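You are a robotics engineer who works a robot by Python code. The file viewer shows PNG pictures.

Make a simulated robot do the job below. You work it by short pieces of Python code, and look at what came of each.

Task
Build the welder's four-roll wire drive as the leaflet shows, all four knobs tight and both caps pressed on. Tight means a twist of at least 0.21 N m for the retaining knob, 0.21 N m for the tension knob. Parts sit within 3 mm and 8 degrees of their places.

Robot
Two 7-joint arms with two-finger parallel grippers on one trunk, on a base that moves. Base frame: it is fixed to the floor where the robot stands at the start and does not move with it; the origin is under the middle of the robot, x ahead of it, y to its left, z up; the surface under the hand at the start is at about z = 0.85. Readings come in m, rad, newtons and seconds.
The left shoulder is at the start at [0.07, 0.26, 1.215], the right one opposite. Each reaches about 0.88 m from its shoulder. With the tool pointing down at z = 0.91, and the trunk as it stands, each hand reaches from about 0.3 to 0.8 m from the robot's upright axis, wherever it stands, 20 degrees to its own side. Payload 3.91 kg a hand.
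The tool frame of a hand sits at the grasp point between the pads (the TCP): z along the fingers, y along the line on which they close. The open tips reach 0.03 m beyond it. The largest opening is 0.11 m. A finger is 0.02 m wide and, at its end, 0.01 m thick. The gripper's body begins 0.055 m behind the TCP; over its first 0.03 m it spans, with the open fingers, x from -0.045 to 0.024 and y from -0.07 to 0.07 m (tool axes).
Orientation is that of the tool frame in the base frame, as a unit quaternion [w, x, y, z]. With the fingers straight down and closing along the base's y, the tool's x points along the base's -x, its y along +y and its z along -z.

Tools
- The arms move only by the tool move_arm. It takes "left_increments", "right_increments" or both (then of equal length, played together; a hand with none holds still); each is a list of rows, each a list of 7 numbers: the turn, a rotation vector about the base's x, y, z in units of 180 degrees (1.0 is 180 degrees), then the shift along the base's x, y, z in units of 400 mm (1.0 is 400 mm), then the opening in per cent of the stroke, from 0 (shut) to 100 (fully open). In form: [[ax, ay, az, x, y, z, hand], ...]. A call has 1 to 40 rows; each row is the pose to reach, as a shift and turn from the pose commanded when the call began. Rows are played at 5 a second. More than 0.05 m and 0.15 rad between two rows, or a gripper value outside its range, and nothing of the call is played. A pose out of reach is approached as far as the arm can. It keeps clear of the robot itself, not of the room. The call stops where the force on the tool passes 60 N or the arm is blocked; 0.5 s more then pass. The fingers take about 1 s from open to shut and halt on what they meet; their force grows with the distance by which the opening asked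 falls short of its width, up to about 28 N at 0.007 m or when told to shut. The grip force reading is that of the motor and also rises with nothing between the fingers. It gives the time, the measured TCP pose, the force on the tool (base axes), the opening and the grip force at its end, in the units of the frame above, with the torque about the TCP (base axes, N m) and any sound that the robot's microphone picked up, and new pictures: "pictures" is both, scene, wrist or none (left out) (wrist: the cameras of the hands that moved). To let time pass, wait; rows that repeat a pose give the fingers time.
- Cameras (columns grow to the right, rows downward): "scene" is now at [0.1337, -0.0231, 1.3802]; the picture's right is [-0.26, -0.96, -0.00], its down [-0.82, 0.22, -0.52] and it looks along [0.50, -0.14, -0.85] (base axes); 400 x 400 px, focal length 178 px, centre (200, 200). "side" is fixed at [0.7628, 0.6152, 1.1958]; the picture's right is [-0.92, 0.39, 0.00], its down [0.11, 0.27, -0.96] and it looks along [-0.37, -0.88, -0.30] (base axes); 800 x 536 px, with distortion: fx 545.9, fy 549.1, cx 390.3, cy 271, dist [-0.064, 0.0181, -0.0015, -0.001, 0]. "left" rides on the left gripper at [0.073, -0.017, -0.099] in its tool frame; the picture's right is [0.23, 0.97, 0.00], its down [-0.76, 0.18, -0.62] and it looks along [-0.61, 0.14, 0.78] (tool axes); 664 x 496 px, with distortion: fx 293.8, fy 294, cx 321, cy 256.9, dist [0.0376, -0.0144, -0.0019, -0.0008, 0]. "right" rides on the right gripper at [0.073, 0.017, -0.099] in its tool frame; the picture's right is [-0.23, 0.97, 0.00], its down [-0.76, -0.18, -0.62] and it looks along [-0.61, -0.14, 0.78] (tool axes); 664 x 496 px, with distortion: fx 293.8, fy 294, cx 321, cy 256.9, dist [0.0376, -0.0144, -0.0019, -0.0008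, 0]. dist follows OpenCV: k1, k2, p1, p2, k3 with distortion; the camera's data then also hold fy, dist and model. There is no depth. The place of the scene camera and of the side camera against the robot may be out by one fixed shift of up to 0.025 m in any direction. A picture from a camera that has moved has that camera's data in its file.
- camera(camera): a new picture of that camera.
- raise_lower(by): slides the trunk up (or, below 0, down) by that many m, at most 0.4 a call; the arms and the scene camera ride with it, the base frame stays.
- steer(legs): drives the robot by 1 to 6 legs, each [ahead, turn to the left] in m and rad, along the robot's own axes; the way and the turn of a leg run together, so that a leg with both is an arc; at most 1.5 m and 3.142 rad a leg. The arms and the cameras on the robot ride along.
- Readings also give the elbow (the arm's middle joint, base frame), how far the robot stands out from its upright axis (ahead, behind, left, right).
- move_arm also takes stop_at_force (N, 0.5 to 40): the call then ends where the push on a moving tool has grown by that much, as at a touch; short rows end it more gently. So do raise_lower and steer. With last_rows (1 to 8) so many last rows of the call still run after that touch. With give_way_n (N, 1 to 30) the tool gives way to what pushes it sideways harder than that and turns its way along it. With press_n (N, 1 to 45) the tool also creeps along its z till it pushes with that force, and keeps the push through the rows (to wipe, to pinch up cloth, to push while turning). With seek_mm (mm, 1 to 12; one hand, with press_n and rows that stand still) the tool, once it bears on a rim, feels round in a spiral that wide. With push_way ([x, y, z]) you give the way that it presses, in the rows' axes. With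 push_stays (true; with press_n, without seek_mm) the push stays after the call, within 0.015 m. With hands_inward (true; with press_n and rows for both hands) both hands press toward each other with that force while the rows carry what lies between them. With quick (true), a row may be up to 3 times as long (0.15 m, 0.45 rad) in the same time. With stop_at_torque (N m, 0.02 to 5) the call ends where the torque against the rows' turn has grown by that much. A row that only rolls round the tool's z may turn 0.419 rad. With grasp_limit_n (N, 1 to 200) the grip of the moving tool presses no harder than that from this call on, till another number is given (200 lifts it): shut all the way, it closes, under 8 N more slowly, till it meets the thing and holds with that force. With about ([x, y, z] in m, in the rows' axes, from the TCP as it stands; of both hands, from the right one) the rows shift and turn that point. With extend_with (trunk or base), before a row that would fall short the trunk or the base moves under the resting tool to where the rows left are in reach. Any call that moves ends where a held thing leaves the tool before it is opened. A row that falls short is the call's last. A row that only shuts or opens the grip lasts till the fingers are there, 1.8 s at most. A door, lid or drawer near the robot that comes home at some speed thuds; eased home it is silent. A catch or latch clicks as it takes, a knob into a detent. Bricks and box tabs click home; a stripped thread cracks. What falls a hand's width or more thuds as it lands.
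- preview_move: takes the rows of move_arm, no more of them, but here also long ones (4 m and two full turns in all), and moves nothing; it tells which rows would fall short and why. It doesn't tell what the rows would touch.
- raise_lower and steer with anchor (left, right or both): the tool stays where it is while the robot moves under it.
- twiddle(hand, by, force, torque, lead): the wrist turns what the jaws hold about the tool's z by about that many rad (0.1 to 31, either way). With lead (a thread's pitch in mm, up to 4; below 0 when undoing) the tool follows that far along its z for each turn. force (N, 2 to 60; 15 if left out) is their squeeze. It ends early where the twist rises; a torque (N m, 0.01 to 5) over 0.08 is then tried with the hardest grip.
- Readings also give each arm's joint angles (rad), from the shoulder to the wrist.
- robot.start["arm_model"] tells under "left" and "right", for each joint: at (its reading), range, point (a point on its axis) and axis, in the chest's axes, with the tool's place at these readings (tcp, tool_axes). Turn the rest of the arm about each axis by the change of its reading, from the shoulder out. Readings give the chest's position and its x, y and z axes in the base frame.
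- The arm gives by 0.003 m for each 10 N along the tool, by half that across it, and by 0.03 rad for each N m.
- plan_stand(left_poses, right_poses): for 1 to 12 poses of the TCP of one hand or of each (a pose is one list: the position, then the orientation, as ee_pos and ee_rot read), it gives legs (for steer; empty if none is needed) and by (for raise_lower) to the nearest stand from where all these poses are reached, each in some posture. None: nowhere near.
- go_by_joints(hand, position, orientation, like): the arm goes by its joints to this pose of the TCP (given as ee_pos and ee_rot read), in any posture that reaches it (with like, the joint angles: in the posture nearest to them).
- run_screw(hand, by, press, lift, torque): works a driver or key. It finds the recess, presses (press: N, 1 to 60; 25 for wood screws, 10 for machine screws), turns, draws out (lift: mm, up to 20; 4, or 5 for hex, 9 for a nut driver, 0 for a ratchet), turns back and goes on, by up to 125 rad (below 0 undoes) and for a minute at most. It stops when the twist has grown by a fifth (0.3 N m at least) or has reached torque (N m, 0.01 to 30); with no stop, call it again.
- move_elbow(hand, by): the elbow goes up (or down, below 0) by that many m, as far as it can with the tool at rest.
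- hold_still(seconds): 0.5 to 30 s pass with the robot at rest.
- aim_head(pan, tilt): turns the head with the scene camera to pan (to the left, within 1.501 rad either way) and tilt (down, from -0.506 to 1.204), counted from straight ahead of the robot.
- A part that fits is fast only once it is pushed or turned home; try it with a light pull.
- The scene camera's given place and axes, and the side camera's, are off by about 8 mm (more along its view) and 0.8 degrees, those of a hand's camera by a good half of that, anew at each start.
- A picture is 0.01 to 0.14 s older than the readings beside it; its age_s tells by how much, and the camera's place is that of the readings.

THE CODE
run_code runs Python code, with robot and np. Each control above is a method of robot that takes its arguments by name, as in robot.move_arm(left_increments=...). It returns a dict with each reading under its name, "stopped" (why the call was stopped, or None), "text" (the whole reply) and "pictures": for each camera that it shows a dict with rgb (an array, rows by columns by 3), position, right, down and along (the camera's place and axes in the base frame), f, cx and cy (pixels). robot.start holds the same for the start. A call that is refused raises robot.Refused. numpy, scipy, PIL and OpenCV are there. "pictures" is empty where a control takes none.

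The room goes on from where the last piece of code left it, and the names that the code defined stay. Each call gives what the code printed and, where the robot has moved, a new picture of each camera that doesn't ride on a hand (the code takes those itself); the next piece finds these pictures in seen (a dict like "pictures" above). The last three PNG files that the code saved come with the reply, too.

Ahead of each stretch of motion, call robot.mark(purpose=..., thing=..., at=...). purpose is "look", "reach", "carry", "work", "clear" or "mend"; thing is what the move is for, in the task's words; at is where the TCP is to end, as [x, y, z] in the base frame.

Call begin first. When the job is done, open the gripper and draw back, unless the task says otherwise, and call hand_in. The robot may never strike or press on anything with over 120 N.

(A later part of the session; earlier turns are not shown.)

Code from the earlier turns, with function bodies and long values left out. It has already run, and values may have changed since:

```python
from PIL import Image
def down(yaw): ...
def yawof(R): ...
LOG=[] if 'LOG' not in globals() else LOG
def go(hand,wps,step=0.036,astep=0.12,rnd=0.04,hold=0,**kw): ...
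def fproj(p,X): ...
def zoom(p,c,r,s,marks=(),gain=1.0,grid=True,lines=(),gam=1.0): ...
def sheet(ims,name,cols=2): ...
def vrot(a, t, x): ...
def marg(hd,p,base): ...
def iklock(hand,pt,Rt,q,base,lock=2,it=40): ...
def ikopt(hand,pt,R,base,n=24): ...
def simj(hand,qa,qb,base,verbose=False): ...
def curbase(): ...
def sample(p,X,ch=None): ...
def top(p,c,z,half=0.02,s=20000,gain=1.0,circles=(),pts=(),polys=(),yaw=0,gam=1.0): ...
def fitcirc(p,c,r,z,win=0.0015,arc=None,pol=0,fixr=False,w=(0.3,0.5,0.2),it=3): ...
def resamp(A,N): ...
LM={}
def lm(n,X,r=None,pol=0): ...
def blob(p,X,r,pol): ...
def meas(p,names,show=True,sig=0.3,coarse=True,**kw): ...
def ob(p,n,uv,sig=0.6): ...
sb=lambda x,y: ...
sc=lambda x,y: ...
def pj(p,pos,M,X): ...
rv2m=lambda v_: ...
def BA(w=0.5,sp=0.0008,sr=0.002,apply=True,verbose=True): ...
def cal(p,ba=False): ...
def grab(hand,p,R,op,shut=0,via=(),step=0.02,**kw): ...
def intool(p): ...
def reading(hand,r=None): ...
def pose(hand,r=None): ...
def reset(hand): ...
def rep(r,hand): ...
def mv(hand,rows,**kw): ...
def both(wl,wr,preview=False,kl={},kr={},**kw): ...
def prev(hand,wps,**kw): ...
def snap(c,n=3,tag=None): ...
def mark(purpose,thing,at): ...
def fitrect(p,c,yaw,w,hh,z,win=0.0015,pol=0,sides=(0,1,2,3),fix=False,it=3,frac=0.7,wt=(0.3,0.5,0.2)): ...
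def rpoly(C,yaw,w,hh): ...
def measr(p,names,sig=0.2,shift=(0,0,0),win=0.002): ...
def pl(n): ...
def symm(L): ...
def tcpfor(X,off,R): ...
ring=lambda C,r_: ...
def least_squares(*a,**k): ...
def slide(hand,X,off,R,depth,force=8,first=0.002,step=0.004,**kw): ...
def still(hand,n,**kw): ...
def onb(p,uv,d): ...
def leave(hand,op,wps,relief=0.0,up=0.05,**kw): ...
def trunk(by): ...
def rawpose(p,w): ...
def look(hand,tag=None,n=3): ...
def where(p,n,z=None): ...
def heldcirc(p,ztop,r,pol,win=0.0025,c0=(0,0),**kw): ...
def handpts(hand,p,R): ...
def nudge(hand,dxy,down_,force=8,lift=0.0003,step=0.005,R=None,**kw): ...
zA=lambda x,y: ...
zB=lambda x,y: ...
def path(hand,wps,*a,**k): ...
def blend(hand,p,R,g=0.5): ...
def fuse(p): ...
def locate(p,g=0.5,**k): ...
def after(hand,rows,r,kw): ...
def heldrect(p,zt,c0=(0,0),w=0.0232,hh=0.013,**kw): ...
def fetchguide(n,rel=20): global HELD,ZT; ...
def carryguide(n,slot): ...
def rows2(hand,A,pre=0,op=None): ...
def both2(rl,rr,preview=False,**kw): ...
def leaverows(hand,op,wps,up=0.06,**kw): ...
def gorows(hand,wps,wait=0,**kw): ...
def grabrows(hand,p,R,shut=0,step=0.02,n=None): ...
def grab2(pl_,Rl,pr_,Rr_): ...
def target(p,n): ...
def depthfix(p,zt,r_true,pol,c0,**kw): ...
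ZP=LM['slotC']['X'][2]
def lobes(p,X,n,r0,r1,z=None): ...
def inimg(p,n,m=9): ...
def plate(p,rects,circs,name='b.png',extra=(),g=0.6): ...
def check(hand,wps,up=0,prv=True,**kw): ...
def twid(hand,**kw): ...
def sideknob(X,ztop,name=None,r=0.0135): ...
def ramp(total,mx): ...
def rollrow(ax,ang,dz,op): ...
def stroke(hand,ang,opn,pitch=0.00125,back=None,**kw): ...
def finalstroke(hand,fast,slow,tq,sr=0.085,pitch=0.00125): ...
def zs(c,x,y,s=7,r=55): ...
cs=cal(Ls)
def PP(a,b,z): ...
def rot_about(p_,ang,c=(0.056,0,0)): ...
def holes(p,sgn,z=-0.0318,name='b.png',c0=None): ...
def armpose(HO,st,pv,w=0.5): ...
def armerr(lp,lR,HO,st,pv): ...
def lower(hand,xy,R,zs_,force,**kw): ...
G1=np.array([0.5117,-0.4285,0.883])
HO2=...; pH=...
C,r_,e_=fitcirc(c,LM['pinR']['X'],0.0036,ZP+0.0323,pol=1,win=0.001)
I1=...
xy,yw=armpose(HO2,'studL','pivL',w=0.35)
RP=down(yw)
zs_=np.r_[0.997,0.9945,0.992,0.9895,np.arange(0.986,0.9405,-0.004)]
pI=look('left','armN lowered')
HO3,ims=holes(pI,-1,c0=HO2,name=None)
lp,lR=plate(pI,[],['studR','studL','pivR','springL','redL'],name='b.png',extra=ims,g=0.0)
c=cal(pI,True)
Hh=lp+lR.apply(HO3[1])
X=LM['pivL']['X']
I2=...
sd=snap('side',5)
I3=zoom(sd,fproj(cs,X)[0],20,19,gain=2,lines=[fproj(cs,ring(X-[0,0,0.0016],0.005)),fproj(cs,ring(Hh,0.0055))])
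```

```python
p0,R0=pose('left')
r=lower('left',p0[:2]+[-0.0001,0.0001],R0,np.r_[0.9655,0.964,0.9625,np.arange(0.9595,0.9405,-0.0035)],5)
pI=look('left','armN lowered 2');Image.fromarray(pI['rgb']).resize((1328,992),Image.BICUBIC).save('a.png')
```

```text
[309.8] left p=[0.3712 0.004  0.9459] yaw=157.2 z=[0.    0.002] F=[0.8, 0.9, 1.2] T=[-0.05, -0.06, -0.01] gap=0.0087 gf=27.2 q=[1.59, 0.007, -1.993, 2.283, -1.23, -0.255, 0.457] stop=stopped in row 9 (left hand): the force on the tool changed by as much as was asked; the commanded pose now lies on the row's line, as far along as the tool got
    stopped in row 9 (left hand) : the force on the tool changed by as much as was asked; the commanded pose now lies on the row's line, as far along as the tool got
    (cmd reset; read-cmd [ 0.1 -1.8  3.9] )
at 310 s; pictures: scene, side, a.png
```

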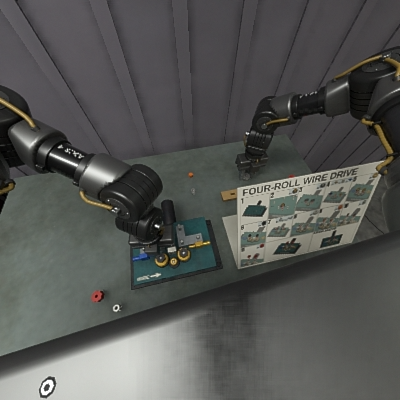

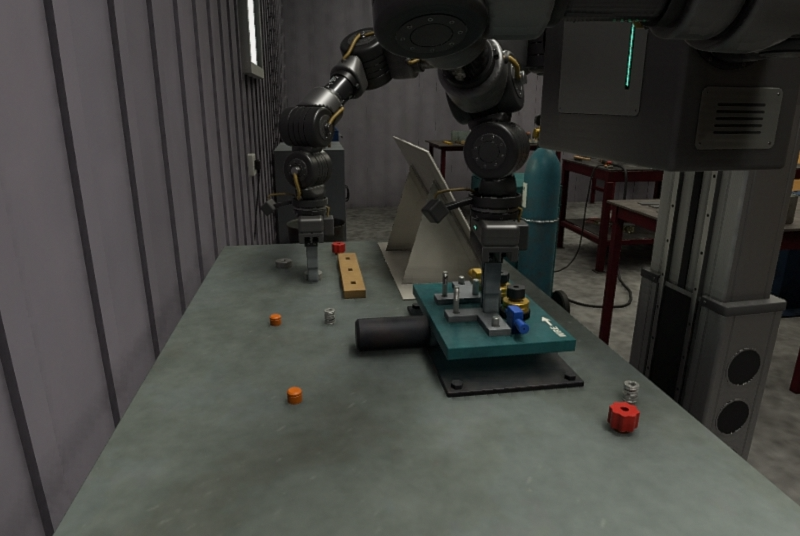

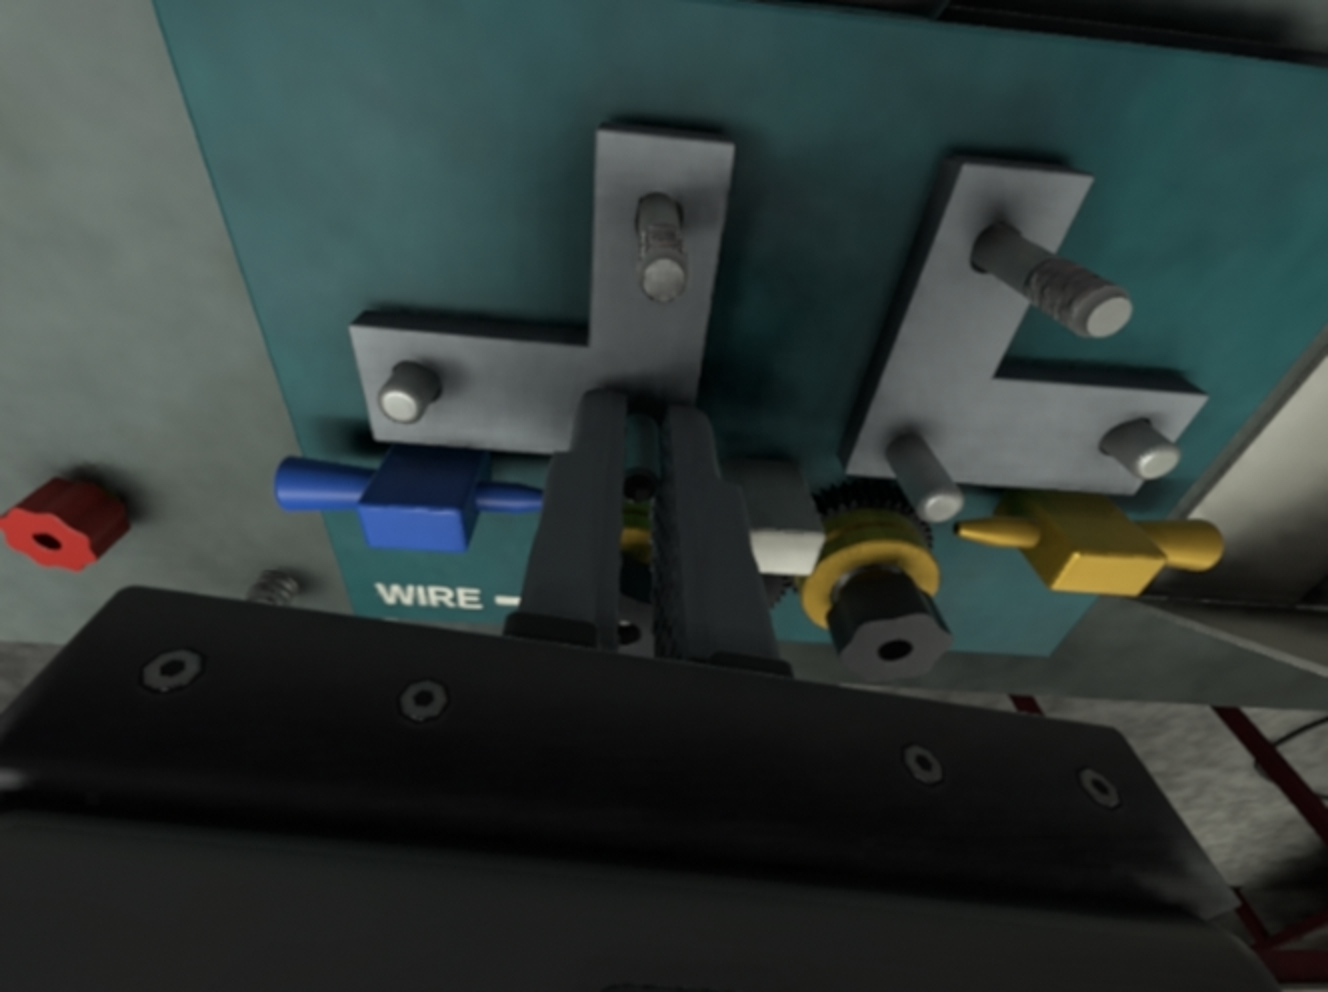

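```python
lp,lR=plate(pI,[],['studR','studL','pivR','pivL','redL'],name='b.png',g=0.3)
print(lp,yawof(lR))
pinLest=lp[:2].copy()
rays=[]
ims=[]
for p_ in [LOG[i] for i in (pH['i'],pH['i']+1,pI['i'])]:
    if p_['cam']!='left' or 'ba' not in p_: continue
    c=cal(p_,True);C,r_,e_=fitcirc(c,[0.353,-0.0605],0.0035,0.9362,pol=1,win=0.0012);rays.append((c['position'],(C-c['position'])/np.linalg.norm(C-c['position'])));print(p_['i'],C,r_)
    ims.append(top(c,C,C[2],half=0.01,s=20000,gain=1.5,circles=[(C,r_)]))
sd=snap('side',5);X=np.array([0.354,-0.060,0.9362])
I3=zoom(sd,fproj(cs,X)[0]+[0,8],22,17,gain=2,lines=[fproj(cs,ring(X,0.0034)),fproj(cs,ring(X-[0,0,0.0243],0.005))])
Xs=LM['studR']['X'];I4=zoom(sd,fproj(cs,Xs)[0]+[0,12],22,17,gain=2,lines=[fproj(cs,ring(Xs,0.003)),fproj(cs,ring(np.r_[Xs[:2],ZP+0.008],0.004))])
sheet([I3,I4],'a.png',2)
pR1g=look('right','proll1 gripped');z_=-(0.883-0.8625)
off,I=heldcirc(pR1g,z_,0.0055,-1,win=0.002);off2,I2=heldcirc(pR1g,z_,0.018,1,arc=[(-50,50),(130,230)]);sheet(ims+[I,I2],'c.png',5)
```

```text
located-cmd [-0.64  0.91  0.06  1.27 -0.19  0.9 ] res {'studR': [0.3, -0.0], 'studL': [-0.2, -0.1], 'pivR': [-0.4, -0.1], 'pivL': [0.2, 0.5], 'redL': [-0.0, -0.0]}
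[0.3708 0.0057 0.946 ] 157.19049637298278
92 [ 0.3524 -0.0604  0.9362] 0.004144500794780772
93 [ 0.3522 -0.0605  0.9362] 0.004063027618384225
95 [ 0.3524 -0.0612  0.9362] 0.004090208389207162
held [ -0.96   0.24 -20.5 ] r 5.71 e 0.07
held [ -0.65   0.26 -20.5 ] r 18.09 e 0.05
at 310 s; pictures: b.png, a.png
```

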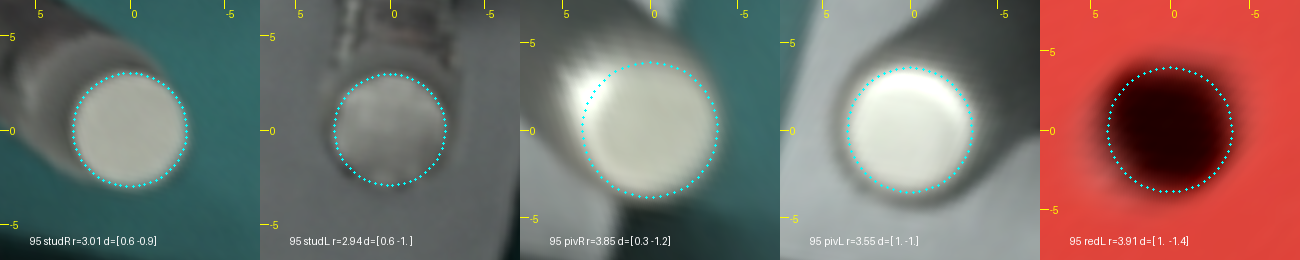

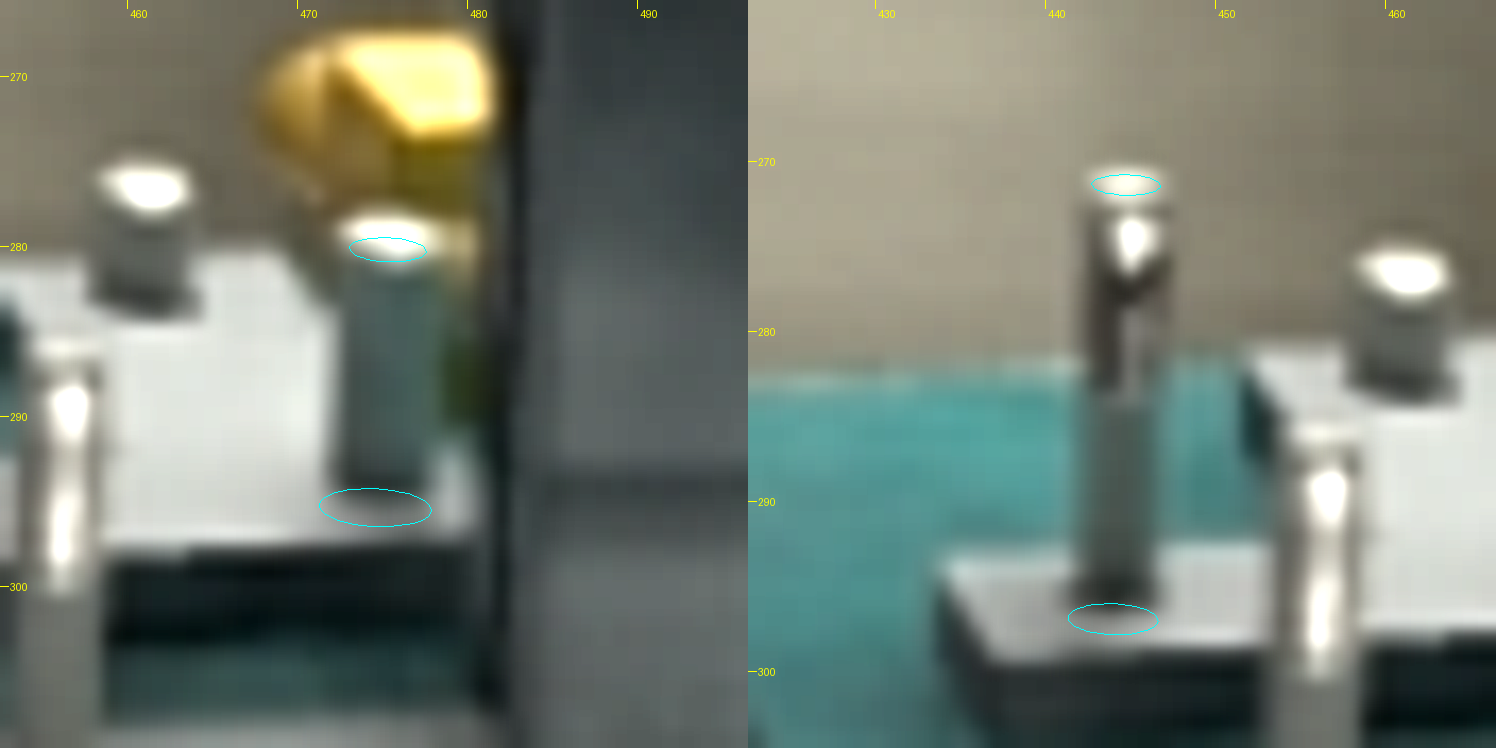

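```python
ZPIN=0.9379
lm('pinR',[0.3539,-0.0599,ZPIN],0.0034,1);lm('pinL',[0.3710,0.0058,ZPIN],0.0034,1)
HELD=np.array([-0.0008,-0.00025,0.033]);RR=down(160.3)
HR=tcpfor(LM['pinR']['X']+[0,0,0.006],HELD,RR);print(HR)
wr=[(G1+[0,0,0.04],down(165.5),None),(np.array([0.50,-0.30,0.985]),down(164),None),(np.array([0.46,-0.125,1.008]),down(162),None),(np.r_[HR[:2]+[0.004,-0.002],1.008],RR,None),(HR,RR,None)]
HC=np.r_[LM['cap1']['X'][:2],0.912];RC=down(165.3)
wl=[(np.array([0.47,0.03,1.005]),down(160),None),(HC+[-0.015,0,0.035],RC,30),(HC,RC,30)]
ok=check('right',wr,prv=False,rnd=0.025) and check('left',wl,up=0.058,prv=False,rnd=0.025)
rl=leaverows('left',20,wl,up=0.058,rnd=0.025);rr=gorows('right',wr,wait=1,rnd=0.025)
if ok and both2(rl,rr,preview=True):
    mark('carry','pressure roll',tcpfor([*LM['pinR']['X'][:2],ZP+0.010],HELD,RR))
    r=both2(rl,rr)
    pH=look('right','proll1 over pin');Image.fromarray(pH['rgb']).resize((1328,992),Image.BICUBIC).save('a.png')
```

```text
[ 0.3546 -0.0604  0.9769]
rows 16 leaflet 0.047 arm 0.144 wall 0.152 | 
rows 12 leaflet 0.156 arm 0.241 wall 0.128 | 
17 every row is in reach
[313.9] left p=[0.6578 0.0318 0.911 ] yaw=165.3 z=[-0.004  0.001] F=[-0.6, -0.9, -0.3] T=[0.04, -0.02, 0.0] gap=0.03 gf=0.0 q=[1.609, 0.178, -2.171, 1.312, -1.004, 0.183, -0.456] stop=None
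    read-cmd [ 0.7  1.8 -1. ] [ 0.5  4.  -0.1]
[313.9] right p=[ 0.356  -0.0585  0.9768] yaw=160.4 z=[0.002 0.002] F=[0.5, 0.3, -0.7] T=[-0.01, 0.02, -0.01] gap=0.0353 gf=27.6 q=[1.7, -0.164, -1.932, 2.173, -1.183, -0.108, 0.866] stop=None
    read-cmd [ 1.4  1.9 -0.1] [ 1.6 -2.3  2. ]
at 314 s; pictures: scene, side, a.png
```

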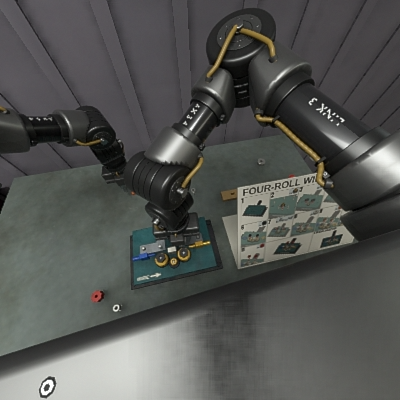

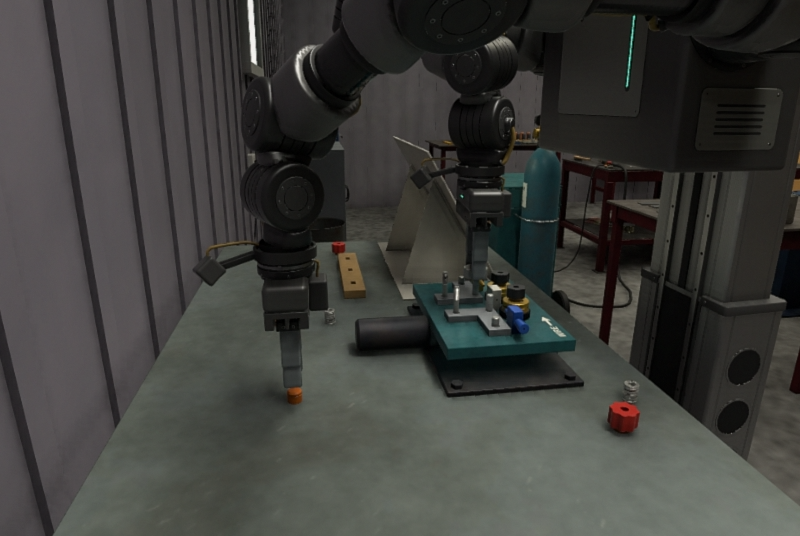

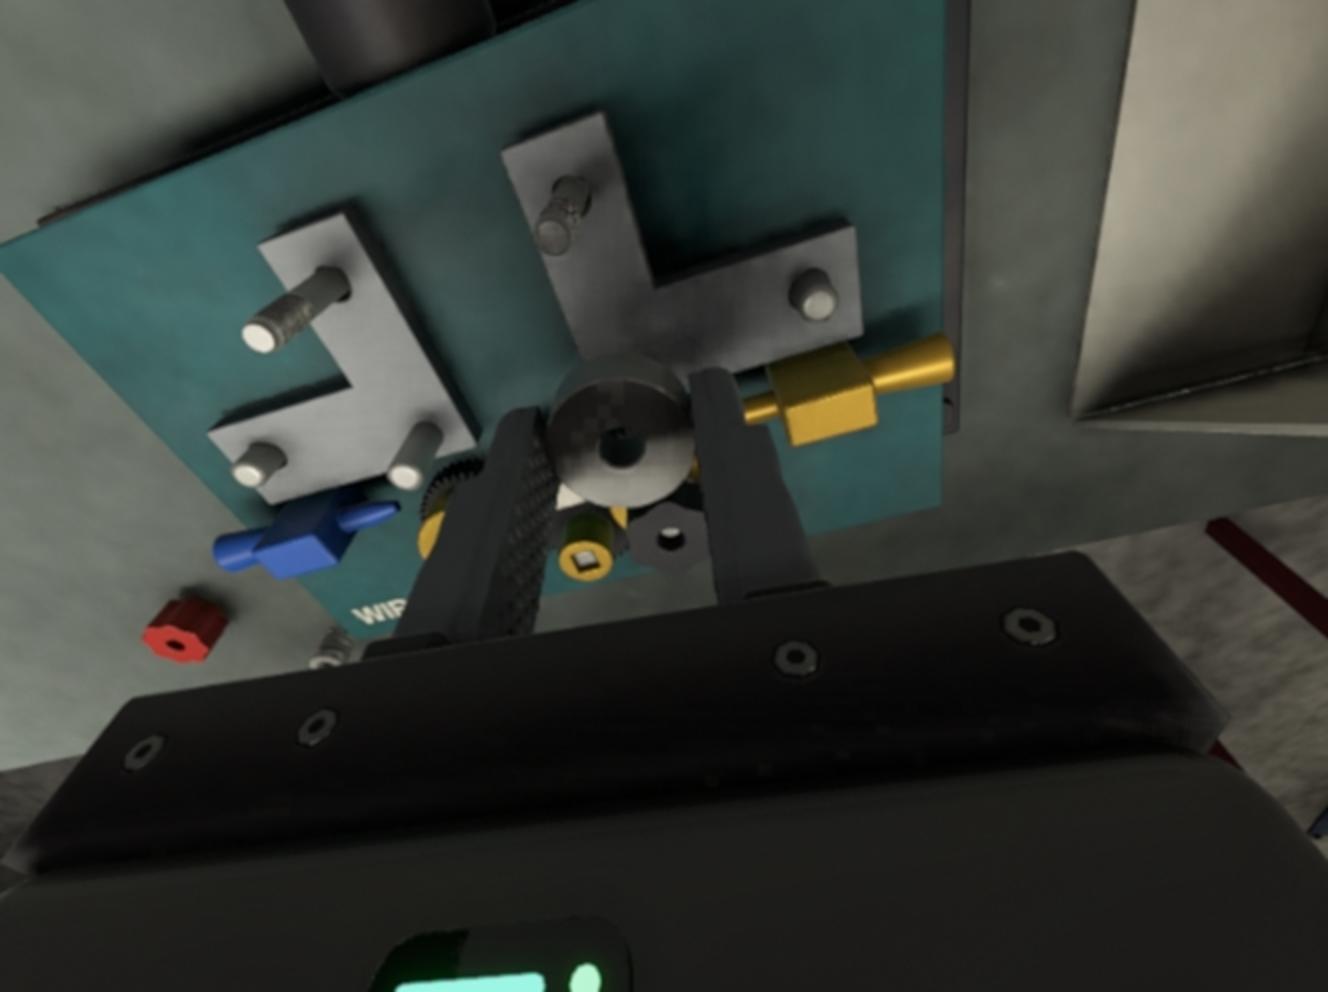

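```python
off,I=heldcirc(pH,z_,0.0055,-1,win=0.0015,c0=(-0.0009,0.0002))
lp,lR=plate(pH,[],['studL','pivL','pinL','pivR','studR'],name='b.png',extra=[I.resize((260,260))],g=0.0)
print(lp,yawof(lR),pose('right')[0],'pinL',where(pH,'pinL'))
print('off',((lp+lR.apply(np.r_[off,0.033])-LM['pinR']['X'])*1000).round(2))
```

```text
held [ -0.92   0.06 -20.5 ] r 5.7 e 0.08
located-cmd [ 0.28  0.01  0.41 -1.04  0.02  0.18] res {'studL': [-0.1, -0.0], 'pivL': [0.3, 0.1], 'pinL': [-0.6, -0.6], 'pivR': [0.3, -0.0], 'studR': [-0.1, 0.2]}
[ 0.3561 -0.0591  0.9773] 160.51018351256363 [ 0.3553 -0.0595  0.9768] pinL [0.3705 0.0058 0.9379]
off [1.48 1.12 6.4 ]
at 314 s; pictures: b.png
```

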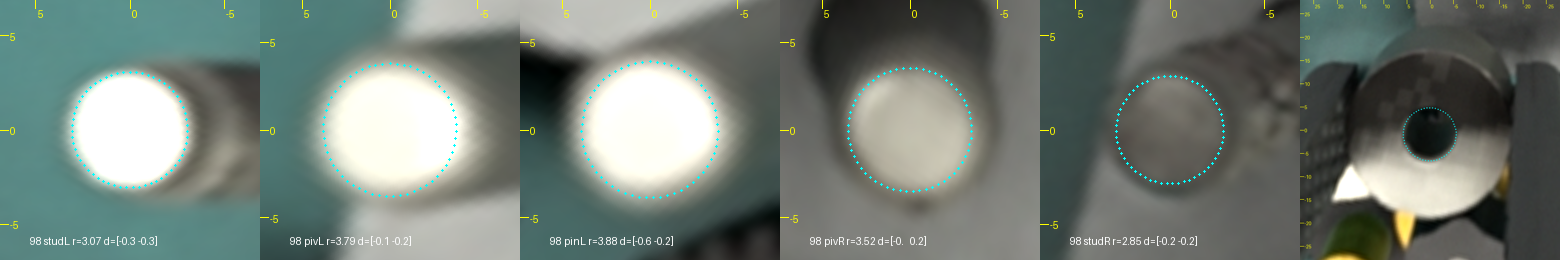

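```python
blend('right',lp,lR,0.8)
HELD=np.array([-0.0008,-0.0001,0.033]);LM['pinR']['X'][:2]=[0.3537,-0.0599]
r=slide('right',LM['pinR']['X'],HELD,RR,0.027,force=6)
pI=look('right','proll1 lowered');Image.fromarray(pI['rgb']).resize((1328,992),Image.BICUBIC).save('a.png')
```

```text
[316.4] right p=[ 0.3538 -0.0613  0.9482] yaw=160.0 z=[0. 0.] F=[0.2, -0.1, 0.2] T=[0.04, 0.02, 0.02] gap=0.0353 gf=27.9 q=[1.628, -0.169, -1.986, 2.136, -1.175, -0.175, 0.84] stop=stopped in row 9 (right hand): the force on the tool changed by as much as was asked; the commanded pose now lies on the row's line, as far along as the tool got
    stopped in row 9 (right hand) : the force on the tool changed by as much as was asked; the commanded pose now lies on the row's line, as far along as the tool got
    (cmd reset; read-cmd [-0.6 -1.   4.3] )
at 316 s; pictures: scene, side, a.png
```

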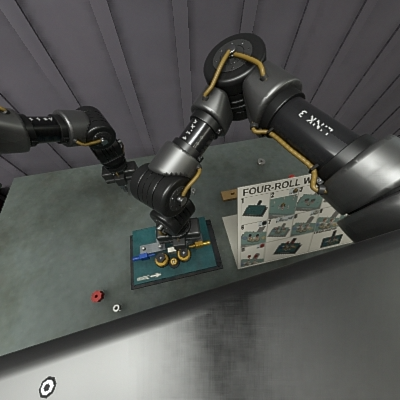

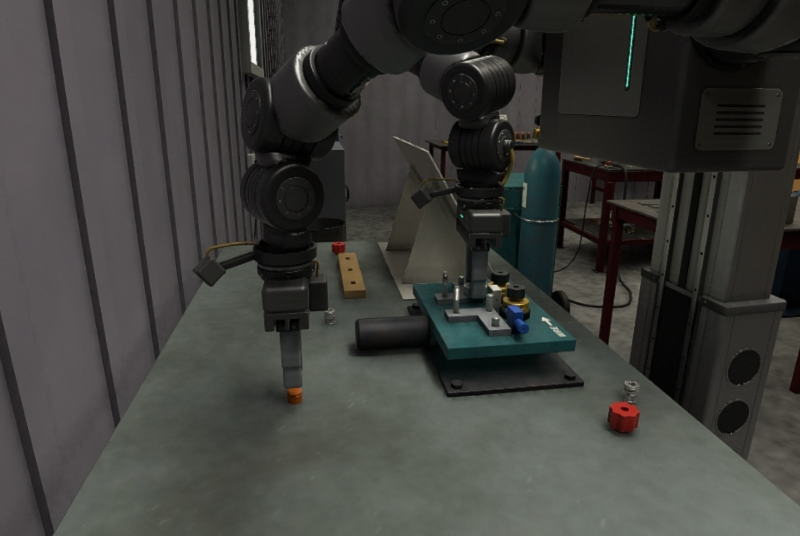

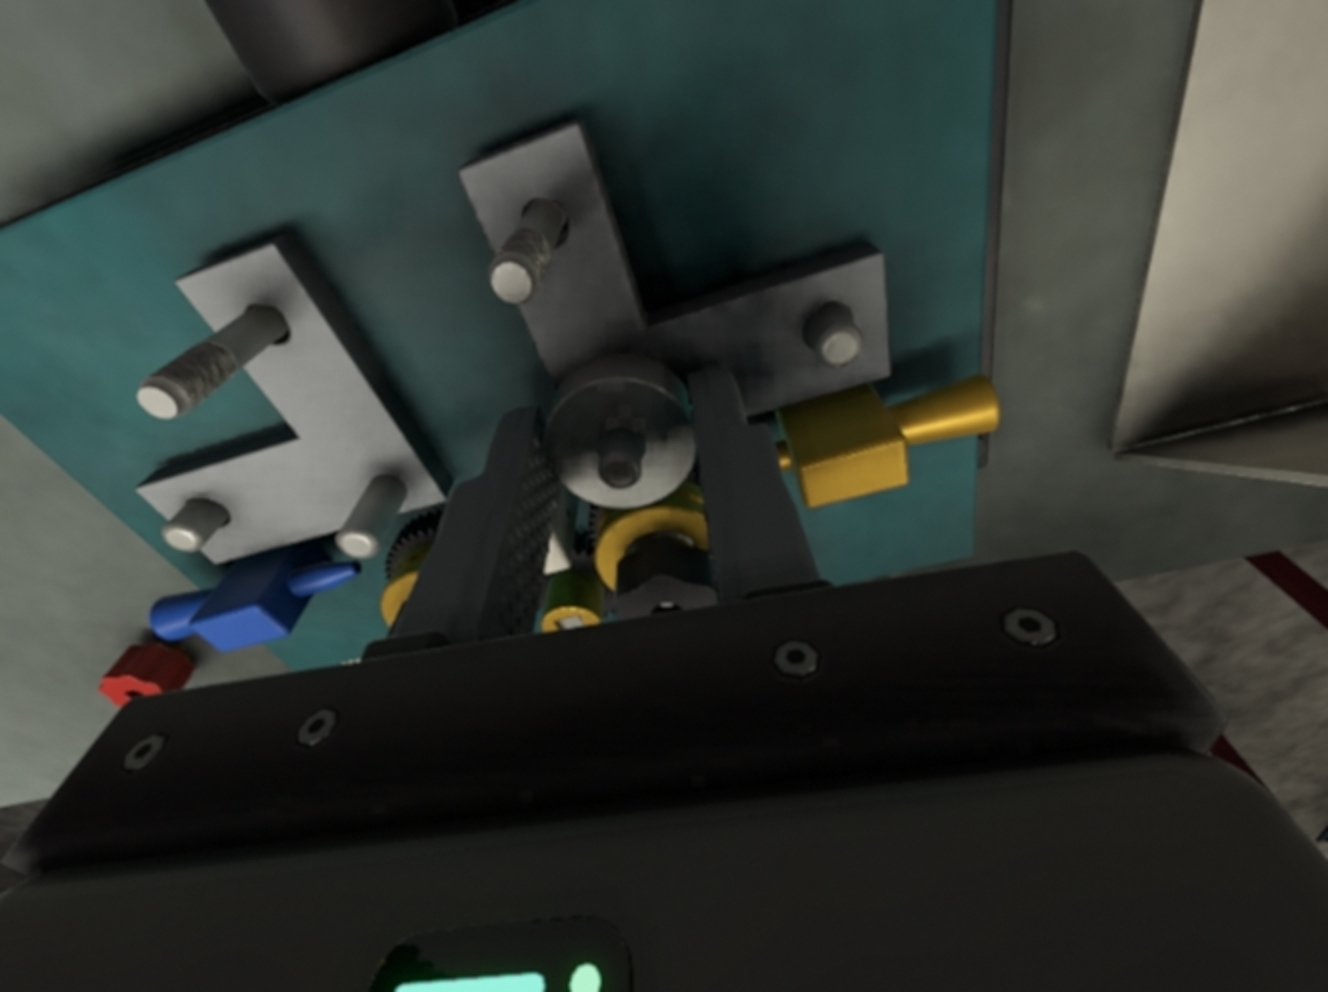

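```python
H2=np.array([0.5498,-0.5375,0.915]);R2=down(170)
wr=[(np.array([0.47,-0.125,1.008]),down(162),None),(np.array([0.53,-0.36,0.985]),down(166),52),(H2+[-0.002,0.012,0.025],R2,52),(H2,R2,52)]
if check('right',wr,up=0.056,rnd=0.025):
    mark('clear','pressure roll',pose('right')[0]+[0,0,0.056]);mark('reach','second pressure roll',[*H2[:2],0.883])
    r=leave('right',42,wr,up=0.056,rnd=0.025)
    pR2=look('right','proll2 hover');pC=look('left','cap1 hover')
    sheet([Image.fromarray(pC['rgb']),Image.fromarray(pR2['rgb'])],'a.png',2)
    lm('bore2',LM['proll2']['X'],0.0056,-1);LM['cap1']['r']=0.0072
    ims=meas(pR2,['proll2','bore2'],coarse=False)+meas(pC,['cap1'],coarse=False)
    for n in['proll2','bore2']: print(n,target(pR2,n))
    print(target(pC,'cap1'))
    sd=snap('side',5);X=LM['cap1']['X']
    ims.append(zoom(sd,fproj(cs,X)[0]+[0,3],13,20,gain=1.5,lines=[fproj(cs,ring(X,0.0072)),fproj(cs,ring(np.r_[X[:2],0.85],0.008))]))
    ims.append(zoom(pC,fproj(cal(pC),X)[0]+[0,-4],26,10,gain=1.5))
    sheet(ims,'b.png',3)
```

```text
rows 19 leaflet 0.059 arm 0.156 wall 0.085 | every row is in reach
[321.8] right p=[ 0.5483 -0.5375  0.9168] yaw=169.9 z=[ 0.004 -0.   ] F=[-0.3, -0.2, 0.8] T=[0.01, -0.02, 0.03] gap=0.0522 gf=0.1 q=[1.595, 0.668, -2.19, 1.19, -1.005, 0.23, -1.011] stop=None
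    read-cmd [-1.5 -0.   1.8] [-0.3 -4.  -1.7]
proll2 [ 0.5495 -0.5364  0.8628]
bore2 [ 0.5495 -0.5364  0.8628]
[0.6576 0.0303 0.8632]
at 322 s; pictures: scene, side, a.png, b.png
```

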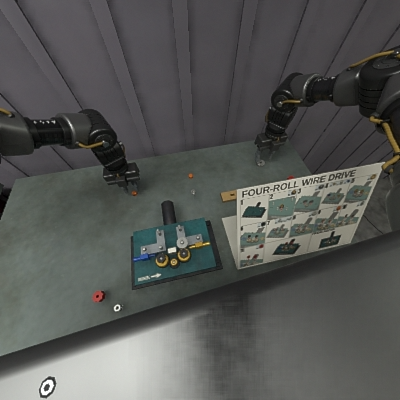

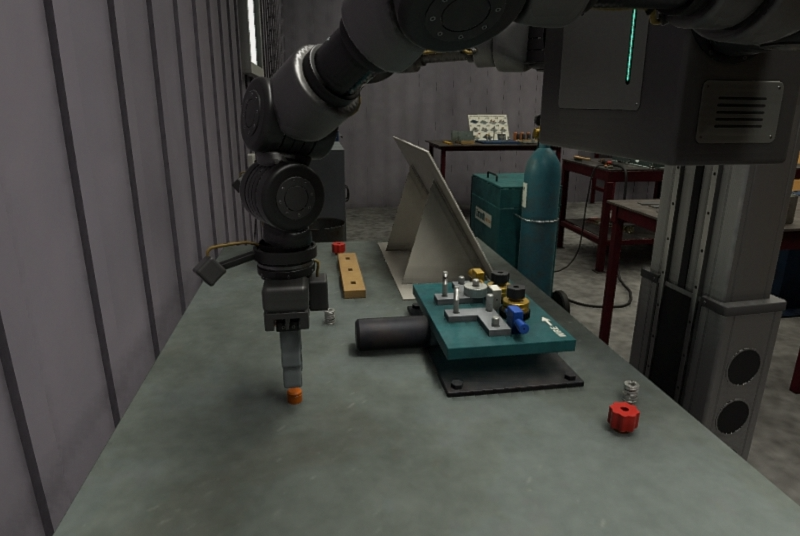

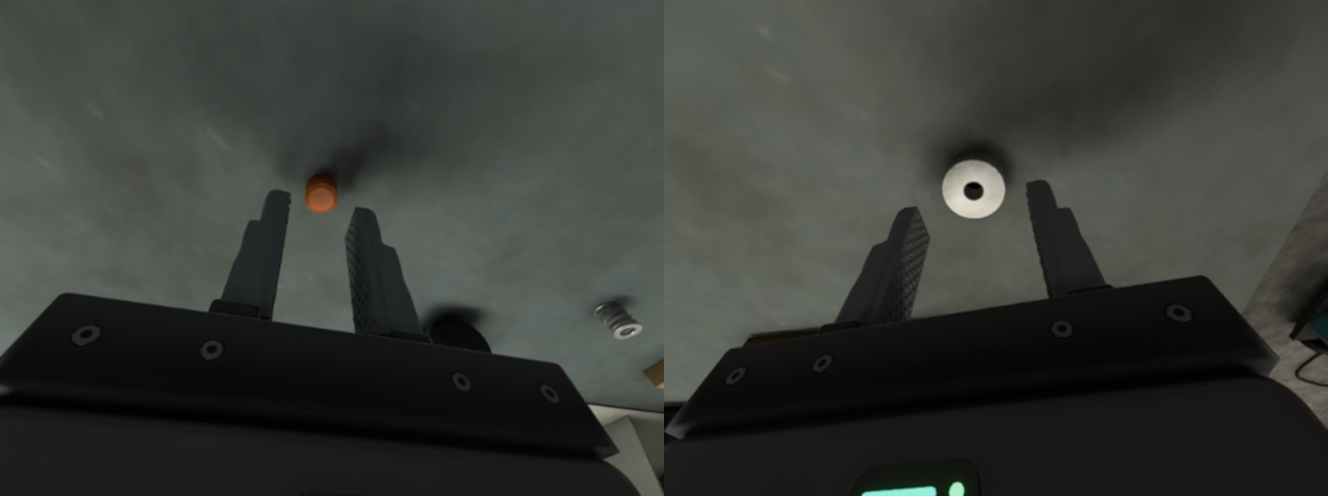

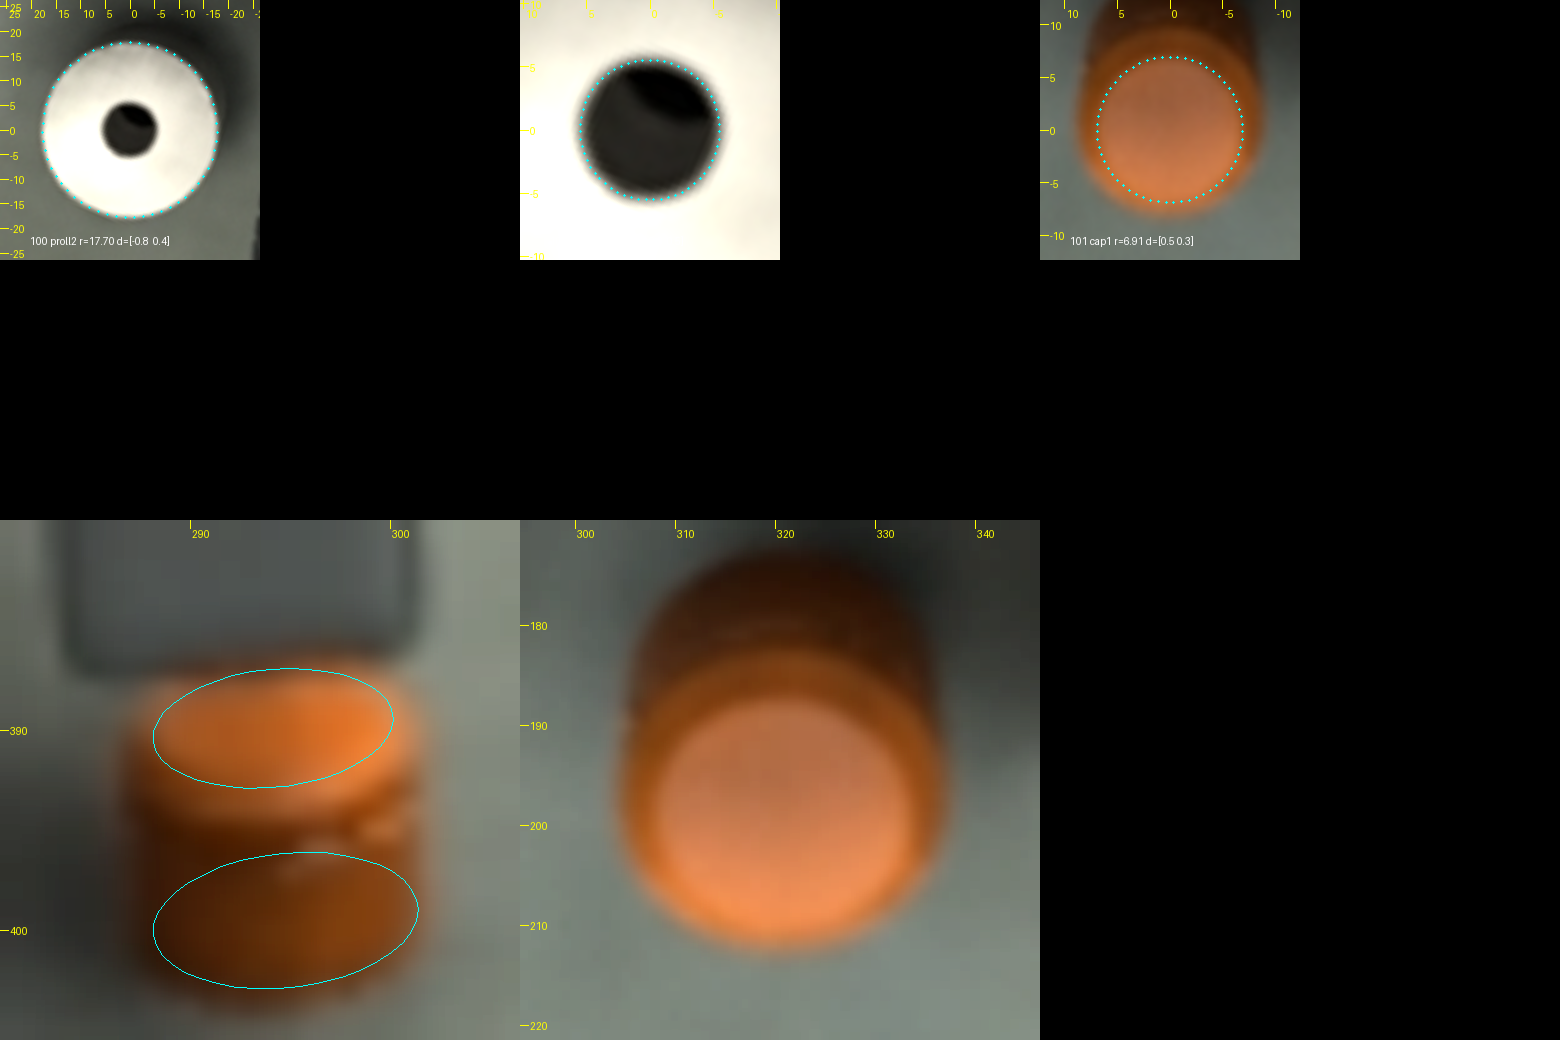

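```python
GC=np.array([0.6574,0.0303,0.883]);G2=np.array([0.5494,-0.5365,0.883])
mark('reach','second pressure roll and cap',G2)
r=grab2(GC,RC,G2,R2)
pg=look('right','proll2 gripped');off,I=heldcirc(pg,z_,0.0055,-1,win=0.002);off2,I2=heldcirc(pg,z_,0.018,1,arc=[(-50,50),(130,230)])
pCg=look('left','cap1 gripped');offc,I3=heldcirc(pCg,-0.0198,0.007,1,win=0.0015)
sheet([I,I2,I3],'b.png',3)
HELD=np.r_[(off+off2)/2,0.033];RR=down(170.3);LM['pinL']['X'][:2]=[0.3708,0.0058]
HR=tcpfor(LM['pinL']['X']+[0,0,0.006],HELD,RR);print(HR)
wr=[(G2+[0,0,0.04],R2,None),(np.array([0.515,-0.33,0.985]),R2,None),(np.array([0.455,-0.12,1.008]),R2,None),(np.r_[HR[:2]+[0.002,-0.004],1.008],RR,None),(HR,RR,None)]
if check('right',wr,rnd=0.025):
    mark('carry','second pressure roll',tcpfor([*LM['pinL']['X'][:2],ZP+0.010],HELD,RR))
    r=go('right',wr,rnd=0.025)
    pH=look('right','proll2 over pin');Image.fromarray(pH['rgb']).resize((1328,992),Image.BICUBIC).save('a.png')
```

```text
[324.6] left p=[0.6576 0.031  0.8838] yaw=165.3 z=[-0.006  0.001] F=[0.5, -0.1, -0.2] T=[0.02, 0.01, 0.0] gap=0.0171 gf=28.2 q=[1.538, 0.154, -2.194, 1.234, -0.965, 0.168, -0.489] stop=None
    left_mean force : [0.03, -0.02, 0.29]
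    read-cmd [0.2 0.7 0.8] [ 0.8  5.9 -0.1]
[324.6] right p=[ 0.5511 -0.5366  0.8833] yaw=169.9 z=[-0.004  0.002] F=[0.8, -1.2, 3.7] T=[-0.01, 0.04, 0.02] gap=0.0352 gf=27.8 q=[1.518, 0.635, -2.192, 1.112, -0.958, 0.239, -1.03] stop=None
    right_mean force : [0.22, 0.13, 0.57]
    read-cmd [ 1.7 -0.1  0.3] [ 2.3  3.8 -1.7]
held [  0.23   0.12 -20.5 ] r 5.63 e 0.07
held [  0.39   0.05 -20.5 ] r 17.8 e 0.08
held [ -0.33  -0.05 -19.8 ] r 6.68 e 0.06
[0.3705 0.0058 0.9769]
rows 20 leaflet 0.050 arm 0.146 wall 0.085 | every row is in reach
[329.0] right p=[0.3692 0.0065 0.9759] yaw=170.4 z=[-0.006  0.001] F=[-0.6, -0.3, -0.9] T=[-0.02, -0.01, -0.01] gap=0.0352 gf=27.6 q=[1.635, -0.302, -1.88, 1.941, -1.241, -0.054, 0.623] stop=None
    read-cmd [-1.3  0.7 -1. ] [0.5 6.  1. ]
at 329 s; pictures: scene, side, b.png, a.png
```

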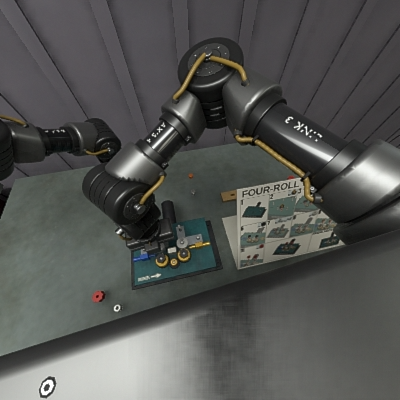

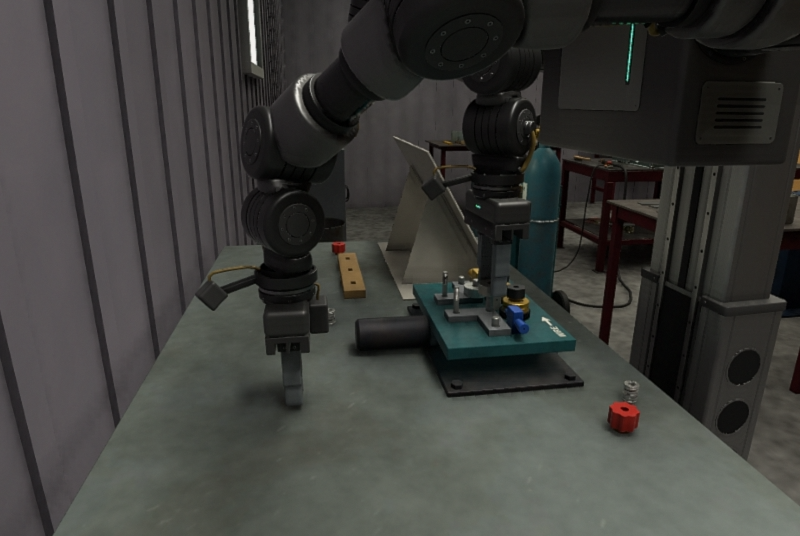

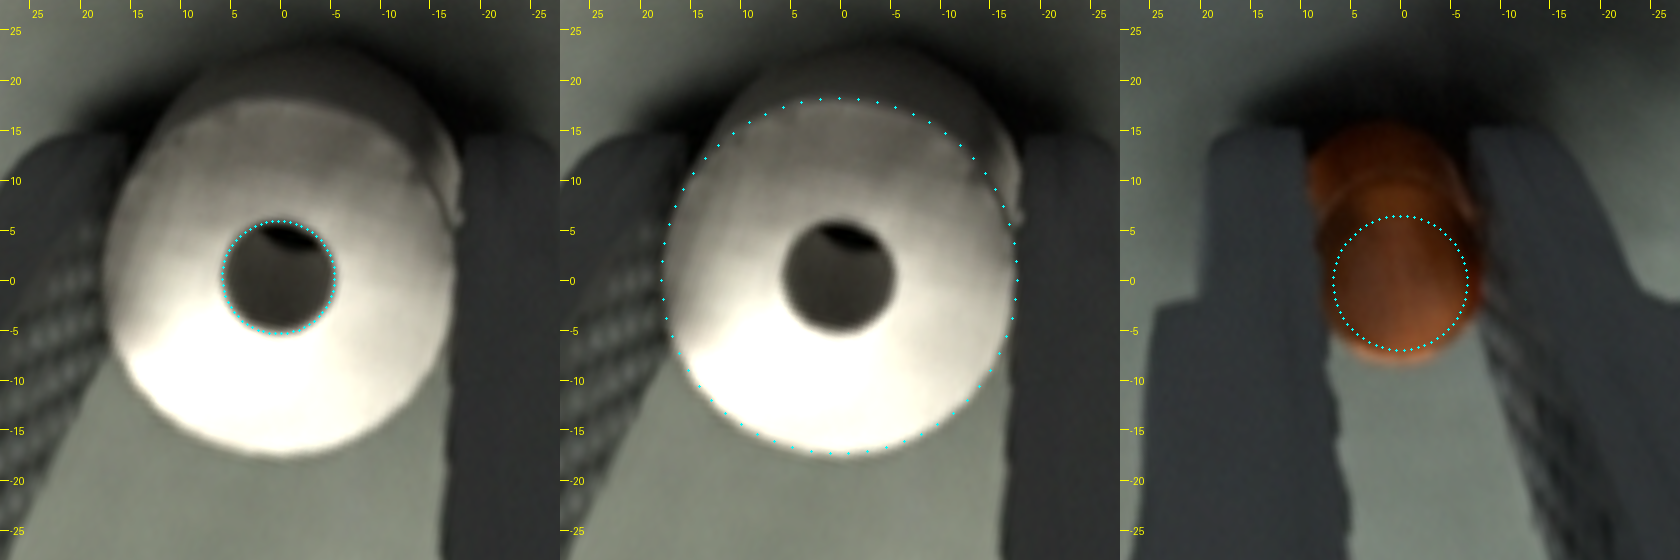

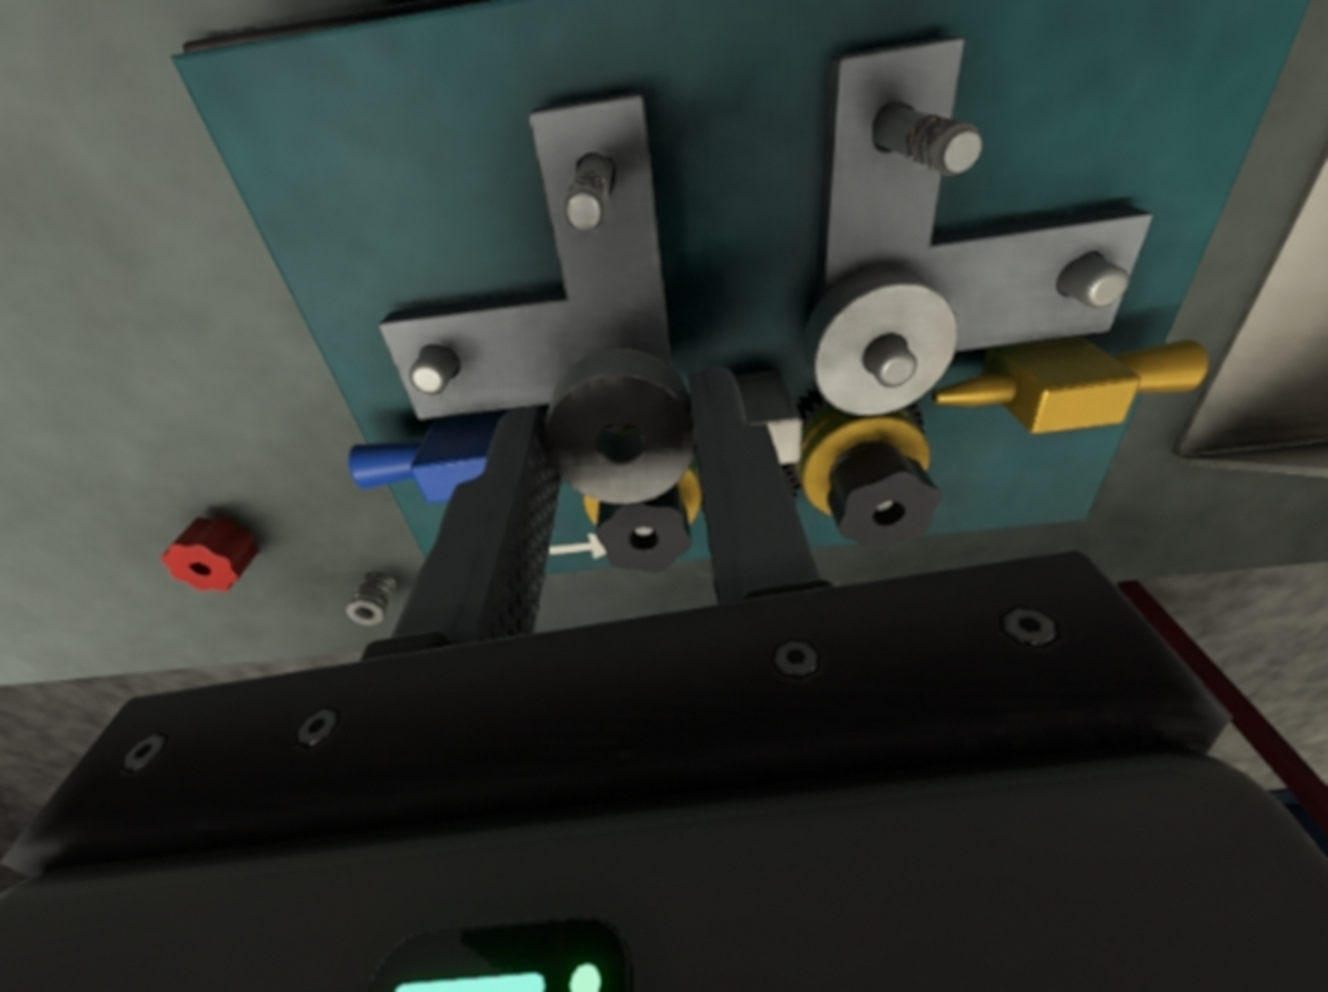

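```python
off,I=heldcirc(pg,-0.0215,0.0055,-1,win=0.0015);off2,I2=heldcirc(pg,-0.0215,0.018,1,arc=[(-50,50),(130,230)]);off3,I=heldcirc(pH,-0.0215,0.0055,-1,win=0.001,c0=(off[0],-off[1]))
lp,lR=plate(pH,[],['studL','pivL','studR','pivR','knobLset','springL','redL'],name='b.png',g=0.8)
C,r_,e_=fitcirc(cal(pH,True),LM['pinR']['X'],0.0036,ZPIN,pol=1,win=0.001);print('pinR',C,r_)
HELD=np.r_[(off+off2)/2,0.0335]
print('off',((lp+lR.apply(HELD)-LM['pinL']['X'])*1000).round(2))
r=slide('right',LM['pinL']['X'],HELD,RR,0.026,force=6)
pI=look('right','proll2 lowered');Image.fromarray(pI['rgb']).resize((1328,992),Image.BICUBIC).save('a.png')
```

```text
held [ -0.37   0.3  -21.5 ] r 5.67 e 0.07
held [ -0.21   0.23 -21.5 ] r 17.95 e 0.08
held [ -0.14   0.3  -21.5 ] r 5.86 e 0.08
located-cmd [ 0.29  0.87 -0.83 -0.58  0.24  0.22] res {'studL': [-0.3, -0.2], 'pivL': [0.1, 0.4], 'studR': [0.3, -0.3], 'pivR': [-0.5, 0.5], 'knobLset': [0.1, 0.1], 'springL': [0.4, -0.1], 'redL': [-0.0, -0.1]}
pinR [ 0.3539 -0.0601  0.9379] 0.003709882245388614
off [-1.43  1.62  3.71]
[331.6] right p=[0.3709 0.0057 0.9488] yaw=170.4 z=[-0.006  0.001] F=[-1.3, -0.7, -0.3] T=[0.01, 0.03, 0.0] gap=0.0352 gf=28.1 q=[1.609, -0.304, -1.934, 1.915, -1.203, -0.086, 0.595] stop=stopped in row 9 (right hand): the force on the tool changed by as much as was asked; the commanded pose now lies on the row's line, as far along as the tool got
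    stopped in row 9 (right hand) : the force on the tool changed by as much as was asked; the commanded pose now lies on the row's line, as far along as the tool got
    (cmd reset; read-cmd [-0.1  0.2  3.4] )
at 332 s; pictures: scene, side, b.png, a.png
```

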